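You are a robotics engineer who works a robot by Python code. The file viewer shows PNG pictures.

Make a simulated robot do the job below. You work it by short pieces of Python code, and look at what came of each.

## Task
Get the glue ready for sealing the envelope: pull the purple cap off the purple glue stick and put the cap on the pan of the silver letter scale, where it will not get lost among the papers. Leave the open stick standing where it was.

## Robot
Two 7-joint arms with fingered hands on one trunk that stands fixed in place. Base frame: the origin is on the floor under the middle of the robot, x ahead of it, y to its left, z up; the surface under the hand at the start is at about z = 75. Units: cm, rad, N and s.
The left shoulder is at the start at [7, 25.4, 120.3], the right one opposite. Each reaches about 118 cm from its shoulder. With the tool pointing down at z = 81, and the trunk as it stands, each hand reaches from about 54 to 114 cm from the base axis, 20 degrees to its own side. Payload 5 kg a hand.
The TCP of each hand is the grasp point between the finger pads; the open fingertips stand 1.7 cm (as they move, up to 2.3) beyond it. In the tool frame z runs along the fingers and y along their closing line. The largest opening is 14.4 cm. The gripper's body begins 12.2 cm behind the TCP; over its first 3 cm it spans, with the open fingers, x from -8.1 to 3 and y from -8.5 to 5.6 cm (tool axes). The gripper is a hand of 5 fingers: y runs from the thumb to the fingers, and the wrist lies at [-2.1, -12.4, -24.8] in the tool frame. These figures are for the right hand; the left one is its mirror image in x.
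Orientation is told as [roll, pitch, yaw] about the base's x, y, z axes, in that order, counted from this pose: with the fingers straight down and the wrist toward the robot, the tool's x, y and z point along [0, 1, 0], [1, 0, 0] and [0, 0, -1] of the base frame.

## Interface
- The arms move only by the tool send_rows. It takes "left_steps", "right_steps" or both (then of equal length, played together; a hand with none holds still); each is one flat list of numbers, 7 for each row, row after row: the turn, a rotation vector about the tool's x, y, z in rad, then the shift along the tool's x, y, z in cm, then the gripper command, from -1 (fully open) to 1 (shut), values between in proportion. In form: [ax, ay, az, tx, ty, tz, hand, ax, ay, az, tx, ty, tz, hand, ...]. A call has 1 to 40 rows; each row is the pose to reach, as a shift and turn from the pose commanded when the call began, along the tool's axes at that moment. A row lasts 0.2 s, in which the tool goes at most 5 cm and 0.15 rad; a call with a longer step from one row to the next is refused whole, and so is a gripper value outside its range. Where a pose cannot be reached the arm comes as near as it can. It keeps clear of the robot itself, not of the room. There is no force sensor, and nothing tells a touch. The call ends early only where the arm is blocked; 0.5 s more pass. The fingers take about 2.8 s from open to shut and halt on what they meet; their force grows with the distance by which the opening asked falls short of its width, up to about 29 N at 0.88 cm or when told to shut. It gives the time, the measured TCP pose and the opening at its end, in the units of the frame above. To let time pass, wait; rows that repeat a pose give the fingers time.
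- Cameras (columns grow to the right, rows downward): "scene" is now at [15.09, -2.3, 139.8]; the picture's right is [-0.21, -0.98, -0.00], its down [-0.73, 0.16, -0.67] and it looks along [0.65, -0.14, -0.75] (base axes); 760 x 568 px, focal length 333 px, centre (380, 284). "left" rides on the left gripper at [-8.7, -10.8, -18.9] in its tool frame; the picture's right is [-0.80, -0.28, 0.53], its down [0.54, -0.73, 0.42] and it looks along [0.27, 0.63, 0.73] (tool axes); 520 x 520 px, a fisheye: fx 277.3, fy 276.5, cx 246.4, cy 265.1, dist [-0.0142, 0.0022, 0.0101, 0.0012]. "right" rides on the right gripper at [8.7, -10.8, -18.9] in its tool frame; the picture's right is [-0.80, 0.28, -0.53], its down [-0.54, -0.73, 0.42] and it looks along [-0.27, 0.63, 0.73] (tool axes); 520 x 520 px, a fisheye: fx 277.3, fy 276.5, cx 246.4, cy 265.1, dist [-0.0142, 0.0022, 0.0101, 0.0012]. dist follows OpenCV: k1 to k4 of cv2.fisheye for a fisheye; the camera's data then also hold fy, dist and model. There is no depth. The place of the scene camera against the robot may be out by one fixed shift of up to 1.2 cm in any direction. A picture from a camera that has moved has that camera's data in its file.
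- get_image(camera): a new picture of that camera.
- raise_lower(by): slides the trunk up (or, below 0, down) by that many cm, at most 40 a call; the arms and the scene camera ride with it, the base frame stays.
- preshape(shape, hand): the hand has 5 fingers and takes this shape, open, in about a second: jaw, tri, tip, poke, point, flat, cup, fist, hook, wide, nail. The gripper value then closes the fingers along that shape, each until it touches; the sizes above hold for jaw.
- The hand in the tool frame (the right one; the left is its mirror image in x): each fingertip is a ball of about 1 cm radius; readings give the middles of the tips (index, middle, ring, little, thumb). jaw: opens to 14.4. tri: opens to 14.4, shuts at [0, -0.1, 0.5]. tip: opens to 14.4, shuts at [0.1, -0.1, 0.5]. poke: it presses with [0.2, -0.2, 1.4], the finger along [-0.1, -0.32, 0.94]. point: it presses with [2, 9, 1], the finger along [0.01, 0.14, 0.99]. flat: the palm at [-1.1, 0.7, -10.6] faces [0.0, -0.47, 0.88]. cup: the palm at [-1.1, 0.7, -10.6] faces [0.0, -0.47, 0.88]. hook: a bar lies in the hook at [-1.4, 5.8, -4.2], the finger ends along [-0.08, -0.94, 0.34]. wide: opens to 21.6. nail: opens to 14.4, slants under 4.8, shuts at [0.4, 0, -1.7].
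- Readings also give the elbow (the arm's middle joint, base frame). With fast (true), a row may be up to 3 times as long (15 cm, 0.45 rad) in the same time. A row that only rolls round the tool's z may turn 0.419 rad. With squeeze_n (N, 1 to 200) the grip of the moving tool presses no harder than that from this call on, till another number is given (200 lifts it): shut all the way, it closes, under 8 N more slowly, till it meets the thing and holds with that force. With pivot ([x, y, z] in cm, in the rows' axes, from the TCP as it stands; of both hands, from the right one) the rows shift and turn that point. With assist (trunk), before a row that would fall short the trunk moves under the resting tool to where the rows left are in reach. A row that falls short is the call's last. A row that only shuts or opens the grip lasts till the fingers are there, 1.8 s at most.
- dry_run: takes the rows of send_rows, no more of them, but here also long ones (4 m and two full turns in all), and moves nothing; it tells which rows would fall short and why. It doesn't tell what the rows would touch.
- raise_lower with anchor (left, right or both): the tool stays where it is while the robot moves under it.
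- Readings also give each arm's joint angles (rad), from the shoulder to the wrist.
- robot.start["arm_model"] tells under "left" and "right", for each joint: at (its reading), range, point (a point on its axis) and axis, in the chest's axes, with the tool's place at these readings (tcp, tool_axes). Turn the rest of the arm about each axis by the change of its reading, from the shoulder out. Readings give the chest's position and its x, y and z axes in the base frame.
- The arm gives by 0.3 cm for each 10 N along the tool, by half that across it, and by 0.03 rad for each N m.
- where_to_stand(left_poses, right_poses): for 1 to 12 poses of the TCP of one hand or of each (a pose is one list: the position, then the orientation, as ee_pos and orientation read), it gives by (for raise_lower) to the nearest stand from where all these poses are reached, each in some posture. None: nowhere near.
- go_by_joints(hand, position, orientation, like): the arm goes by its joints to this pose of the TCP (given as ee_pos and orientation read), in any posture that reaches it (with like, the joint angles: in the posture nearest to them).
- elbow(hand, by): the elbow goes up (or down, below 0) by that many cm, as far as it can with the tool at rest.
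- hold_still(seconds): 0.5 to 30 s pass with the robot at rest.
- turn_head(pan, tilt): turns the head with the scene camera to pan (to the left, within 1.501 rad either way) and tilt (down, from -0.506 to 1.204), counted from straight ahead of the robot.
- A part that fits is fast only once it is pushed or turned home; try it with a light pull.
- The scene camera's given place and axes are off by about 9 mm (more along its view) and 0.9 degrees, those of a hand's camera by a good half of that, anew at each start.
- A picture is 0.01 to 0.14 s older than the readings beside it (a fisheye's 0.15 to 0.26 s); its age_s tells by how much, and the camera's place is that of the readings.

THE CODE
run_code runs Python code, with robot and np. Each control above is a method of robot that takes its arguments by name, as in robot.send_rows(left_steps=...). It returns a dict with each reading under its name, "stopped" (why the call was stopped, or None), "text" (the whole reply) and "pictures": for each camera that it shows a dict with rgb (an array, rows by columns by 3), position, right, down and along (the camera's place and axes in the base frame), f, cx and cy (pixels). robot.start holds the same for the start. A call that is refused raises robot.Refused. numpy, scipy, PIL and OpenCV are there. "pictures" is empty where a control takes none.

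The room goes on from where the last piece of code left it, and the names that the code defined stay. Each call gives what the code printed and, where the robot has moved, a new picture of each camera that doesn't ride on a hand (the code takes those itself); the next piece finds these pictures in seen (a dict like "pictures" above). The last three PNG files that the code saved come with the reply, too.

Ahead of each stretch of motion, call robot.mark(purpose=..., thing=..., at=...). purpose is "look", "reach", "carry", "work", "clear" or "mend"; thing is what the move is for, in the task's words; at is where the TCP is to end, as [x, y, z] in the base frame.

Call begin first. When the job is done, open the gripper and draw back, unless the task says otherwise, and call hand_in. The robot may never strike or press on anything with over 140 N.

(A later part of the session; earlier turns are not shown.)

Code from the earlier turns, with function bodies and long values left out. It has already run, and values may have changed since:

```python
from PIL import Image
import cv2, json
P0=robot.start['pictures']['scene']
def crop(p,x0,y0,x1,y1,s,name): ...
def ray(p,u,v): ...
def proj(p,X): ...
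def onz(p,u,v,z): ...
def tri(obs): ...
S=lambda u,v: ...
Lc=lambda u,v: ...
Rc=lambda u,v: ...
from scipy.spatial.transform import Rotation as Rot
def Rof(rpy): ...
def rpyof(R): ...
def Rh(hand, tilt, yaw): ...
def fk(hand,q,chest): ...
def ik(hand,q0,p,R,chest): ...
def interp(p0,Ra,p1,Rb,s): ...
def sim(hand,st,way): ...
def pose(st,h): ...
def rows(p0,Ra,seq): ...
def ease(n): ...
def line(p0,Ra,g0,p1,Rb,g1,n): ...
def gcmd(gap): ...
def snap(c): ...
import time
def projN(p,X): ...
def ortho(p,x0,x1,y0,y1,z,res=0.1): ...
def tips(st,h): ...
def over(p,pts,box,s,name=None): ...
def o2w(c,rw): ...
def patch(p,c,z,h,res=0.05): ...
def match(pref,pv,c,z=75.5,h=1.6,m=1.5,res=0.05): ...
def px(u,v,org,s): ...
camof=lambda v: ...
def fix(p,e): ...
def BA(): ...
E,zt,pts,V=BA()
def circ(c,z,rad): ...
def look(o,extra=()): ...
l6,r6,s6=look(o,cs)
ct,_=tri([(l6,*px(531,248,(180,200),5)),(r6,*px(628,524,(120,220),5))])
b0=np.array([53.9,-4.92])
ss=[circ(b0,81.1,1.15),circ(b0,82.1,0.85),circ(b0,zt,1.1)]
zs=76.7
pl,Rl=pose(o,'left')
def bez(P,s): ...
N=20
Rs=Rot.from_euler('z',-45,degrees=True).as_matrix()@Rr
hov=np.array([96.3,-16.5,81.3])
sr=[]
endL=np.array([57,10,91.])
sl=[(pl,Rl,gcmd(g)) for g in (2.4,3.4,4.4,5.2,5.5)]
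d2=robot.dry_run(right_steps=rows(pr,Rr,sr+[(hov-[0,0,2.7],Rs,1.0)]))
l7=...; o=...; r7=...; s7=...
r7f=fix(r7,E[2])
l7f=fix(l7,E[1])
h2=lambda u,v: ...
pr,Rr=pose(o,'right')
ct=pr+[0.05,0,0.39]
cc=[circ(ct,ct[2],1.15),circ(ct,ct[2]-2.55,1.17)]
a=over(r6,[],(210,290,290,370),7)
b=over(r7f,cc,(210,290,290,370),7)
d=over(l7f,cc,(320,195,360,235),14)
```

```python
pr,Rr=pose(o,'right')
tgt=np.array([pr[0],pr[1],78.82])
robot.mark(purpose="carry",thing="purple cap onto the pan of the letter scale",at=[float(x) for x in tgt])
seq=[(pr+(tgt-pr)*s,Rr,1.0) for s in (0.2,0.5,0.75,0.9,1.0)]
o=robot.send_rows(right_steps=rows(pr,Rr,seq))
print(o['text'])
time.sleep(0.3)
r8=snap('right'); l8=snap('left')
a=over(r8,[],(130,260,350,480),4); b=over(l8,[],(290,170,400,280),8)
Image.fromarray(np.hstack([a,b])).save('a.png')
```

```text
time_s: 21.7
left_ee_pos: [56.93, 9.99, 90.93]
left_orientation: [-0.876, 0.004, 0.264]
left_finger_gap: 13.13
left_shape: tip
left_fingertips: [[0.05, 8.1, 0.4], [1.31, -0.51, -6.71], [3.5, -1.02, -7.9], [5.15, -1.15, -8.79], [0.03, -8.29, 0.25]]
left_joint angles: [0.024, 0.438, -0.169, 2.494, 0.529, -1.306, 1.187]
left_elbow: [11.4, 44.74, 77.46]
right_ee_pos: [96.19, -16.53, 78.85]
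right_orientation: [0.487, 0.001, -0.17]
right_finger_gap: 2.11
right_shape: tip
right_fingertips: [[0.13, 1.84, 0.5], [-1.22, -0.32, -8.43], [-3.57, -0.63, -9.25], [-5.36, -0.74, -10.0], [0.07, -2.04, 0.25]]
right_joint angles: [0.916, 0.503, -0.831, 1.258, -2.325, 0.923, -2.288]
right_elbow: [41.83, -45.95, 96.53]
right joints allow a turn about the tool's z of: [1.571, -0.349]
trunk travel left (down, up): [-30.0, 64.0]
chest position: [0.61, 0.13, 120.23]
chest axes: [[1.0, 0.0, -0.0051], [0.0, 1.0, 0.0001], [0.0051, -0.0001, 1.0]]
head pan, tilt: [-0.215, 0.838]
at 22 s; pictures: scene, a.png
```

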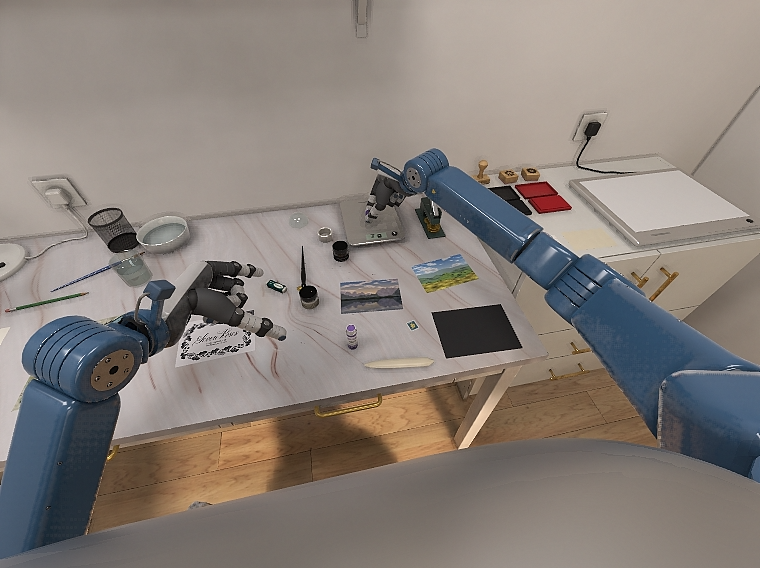

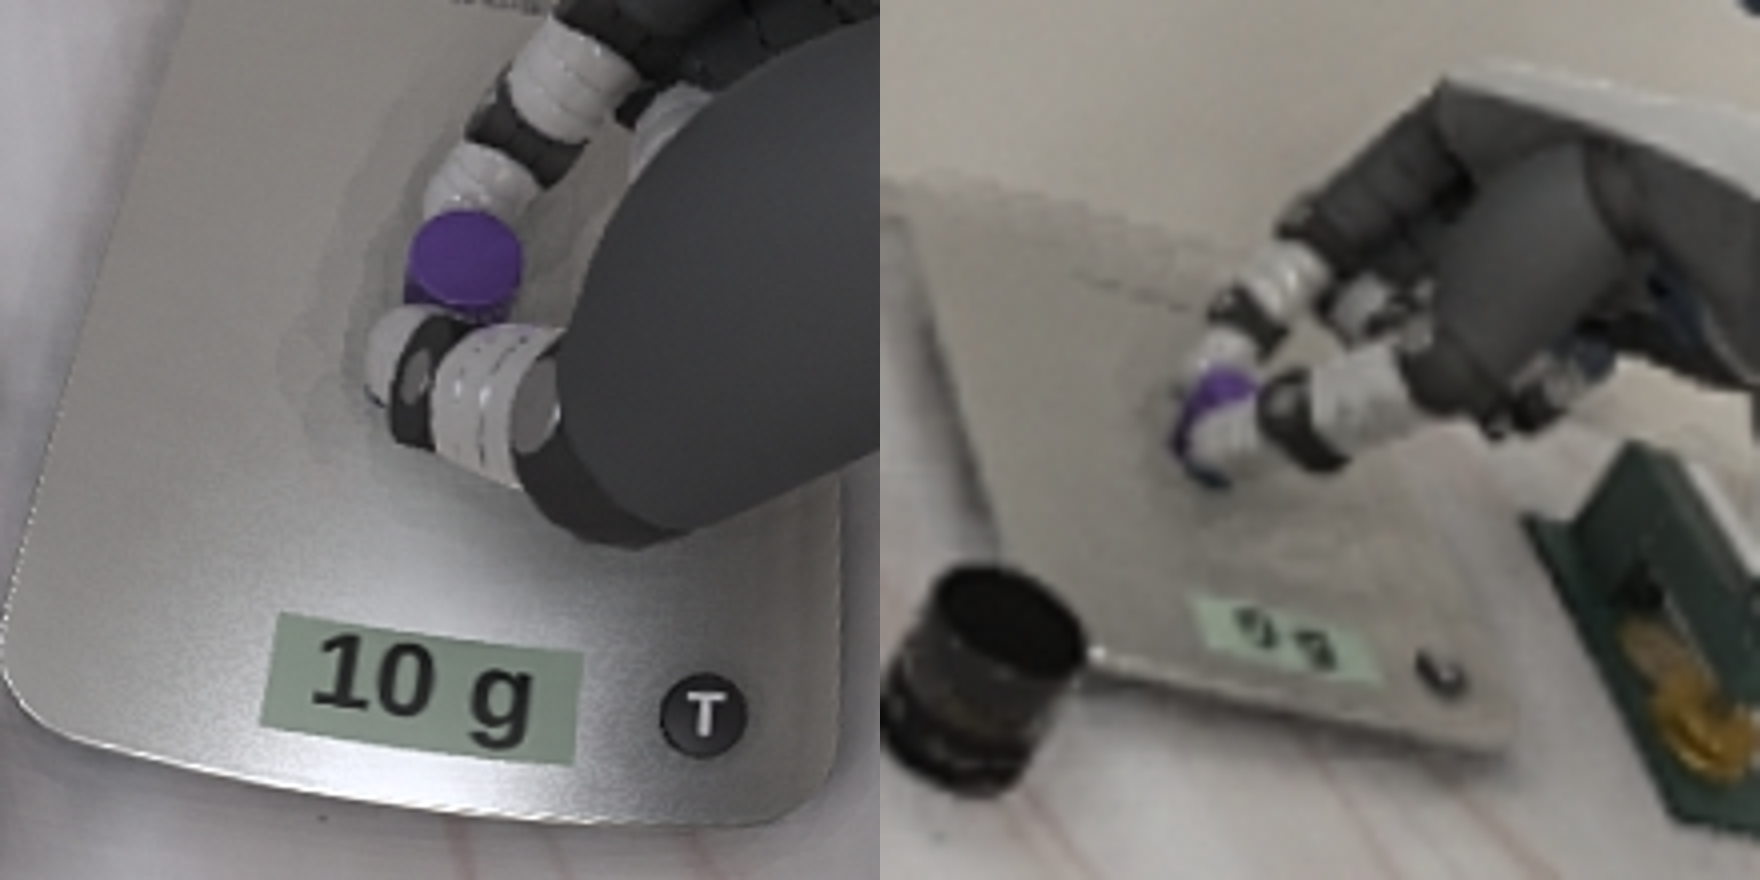

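```python
pr,Rr=pose(o,'right')
endR=np.array([80,-22,95.])
sr=[(pr,Rr,gcmd(g)) for g in (2.3,3.0,4.0,5.0,5.2)]
for s in ease(12):
    p=bez([pr,pr+[0,0,11],pr+[-3,-1,15],endR],s)
    sr.append((p,Rr,gcmd(5.2)+(-1-gcmd(5.2))*np.clip((s-0.15)/0.75,0,1)))
print(max(np.linalg.norm(np.diff([p for p,_,_ in sr],axis=0),axis=1)))
d=robot.dry_run(right_steps=rows(pr,Rr,sr)); print(d['text'])
if 'every row is in reach' in d['text']:
    robot.mark(purpose="clear",thing="purple cap on the letter scale",at=[float(x) for x in endR])
    o=robot.send_rows(right_steps=rows(pr,Rr,sr))
    print(o['text'])
    time.sleep(1.0)
    l9=snap('left'); r9=snap('right'); s9=snap('scene')
    Image.fromarray(l9['rgb']).resize((1040,1040),Image.BICUBIC).save('l.png')
    Image.fromarray(r9['rgb']).resize((1040,1040),Image.BICUBIC).save('r.png')
    a=over(P0,[],(260,160,490,380),4); b=over(s9,[],(260,160,490,380),4)
    Image.fromarray(np.hstack([a,b])).save('a.png')
```

```text
3.1876002197739157
every row is in reach
right fingertips at the last pose, as now bent (base frame): [[81.8, -22.0, 94.6], [78.8, -26.8, 101.8], [78.1, -29.3, 101.5], [77.6, -31.1, 101.3], [78.1, -21.4, 94.7]]
time_s: 30.4
left_ee_pos: [56.92, 9.94, 90.93]
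left_orientation: [-0.876, 0.004, 0.264]
left_finger_gap: 13.13
left_shape: tip
left_fingertips: [[0.05, 8.1, 0.4], [1.31, -0.51, -6.71], [3.5, -1.02, -7.9], [5.15, -1.15, -8.79], [0.03, -8.29, 0.25]]
left_joint angles: [0.023, 0.438, -0.169, 2.492, 0.529, -1.302, 1.185]
left_elbow: [11.4, 44.74, 77.46]
right_ee_pos: [79.96, -21.81, 94.8]
right_orientation: [0.488, -0.002, -0.173]
right_finger_gap: 13.18
right_shape: tip
right_fingertips: [[-0.03, 8.12, 0.39], [-1.23, -0.49, -6.76], [-3.63, -0.96, -7.81], [-5.11, -1.21, -8.73], [0.01, -8.29, 0.34]]
right_joint angles: [0.853, 0.84, -0.702, 1.892, -2.236, 1.225, -2.039]
right_elbow: [33.71, -58.81, 100.4]
right joints allow a turn about the tool's z of: [5.411, -0.698]
trunk travel left (down, up): [-30.0, 64.0]
chest position: [0.51, -0.0, 120.22]
chest axes: [[1.0, -0.0001, -0.0044], [0.0001, 1.0, 0.0006], [0.0044, -0.0006, 1.0]]
head pan, tilt: [-0.215, 0.838]
at 32 s; pictures: scene, l.png, r.png, a.png
```

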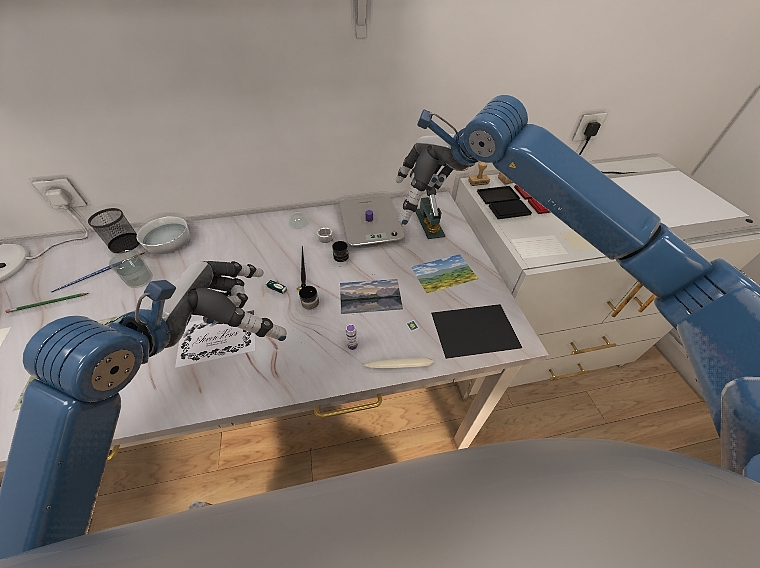

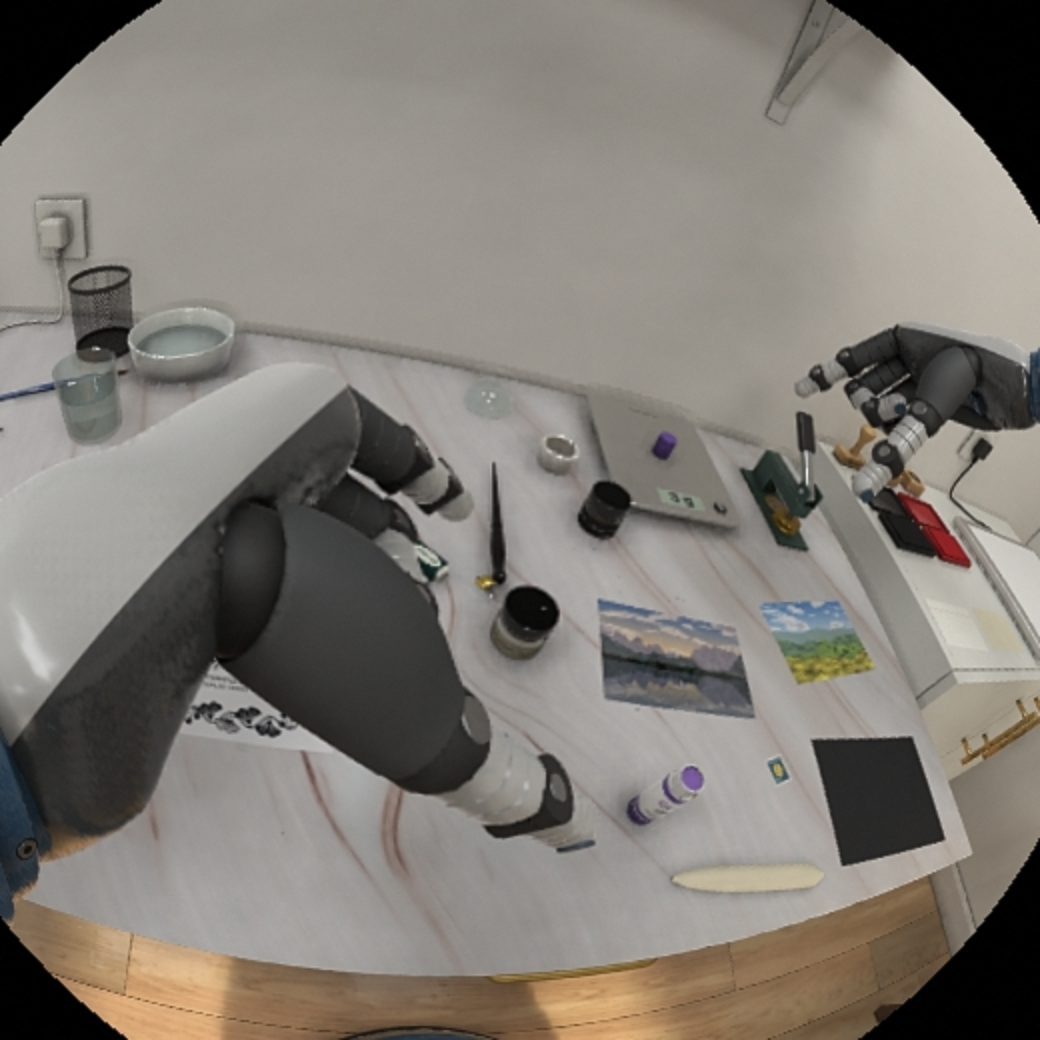

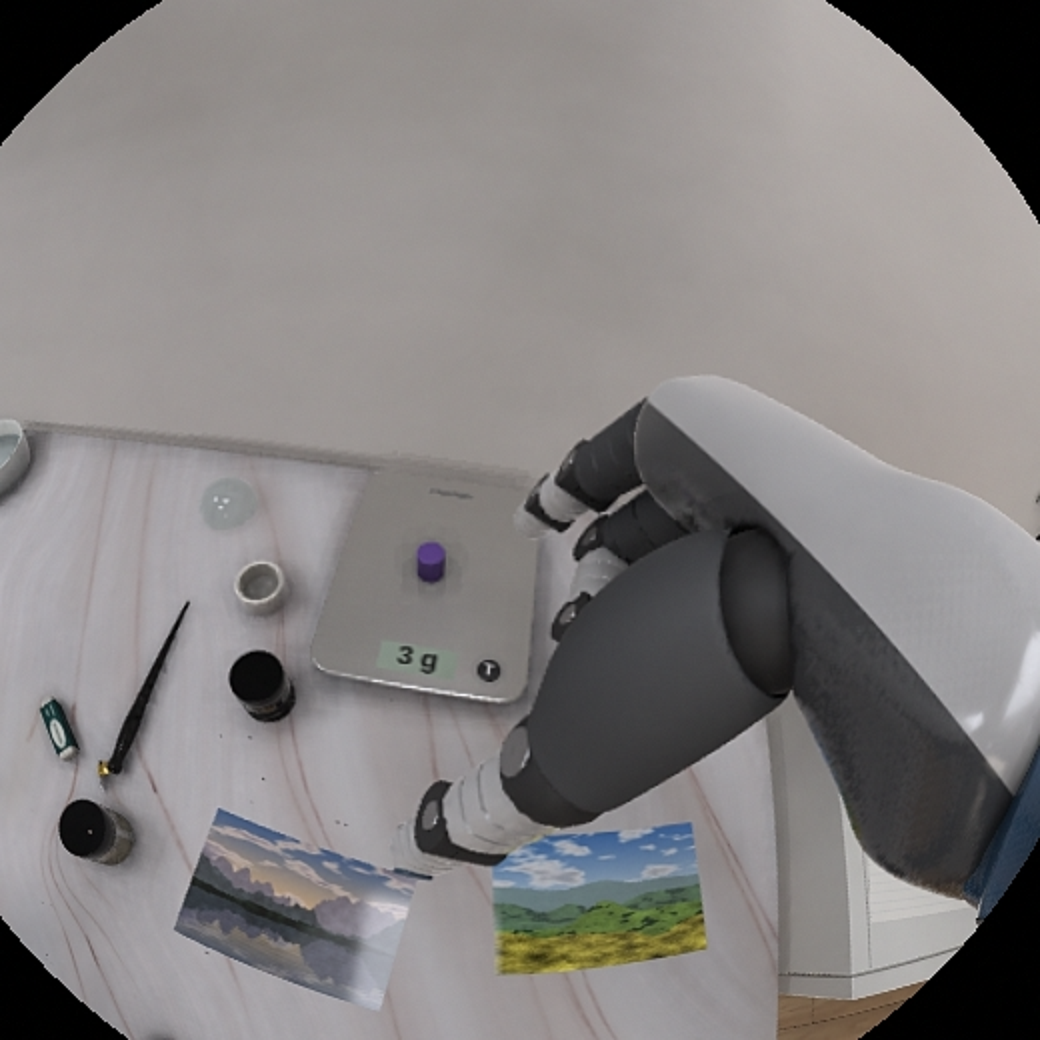

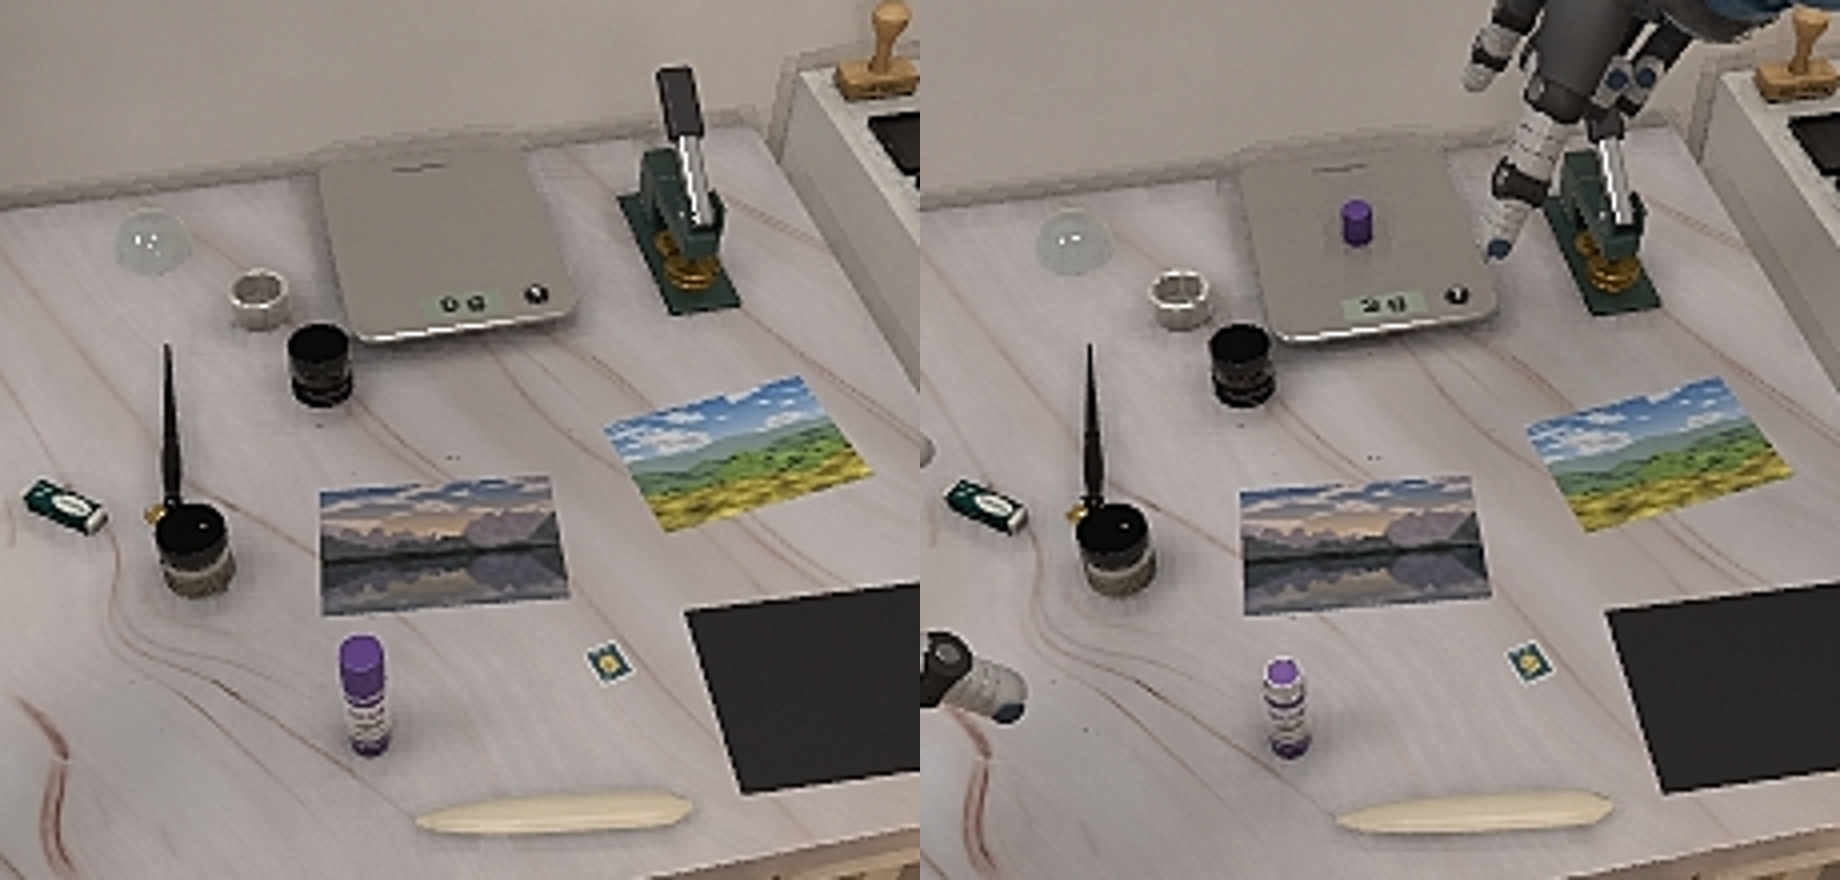

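Request:
hand_in()

```text
Handed in.
```

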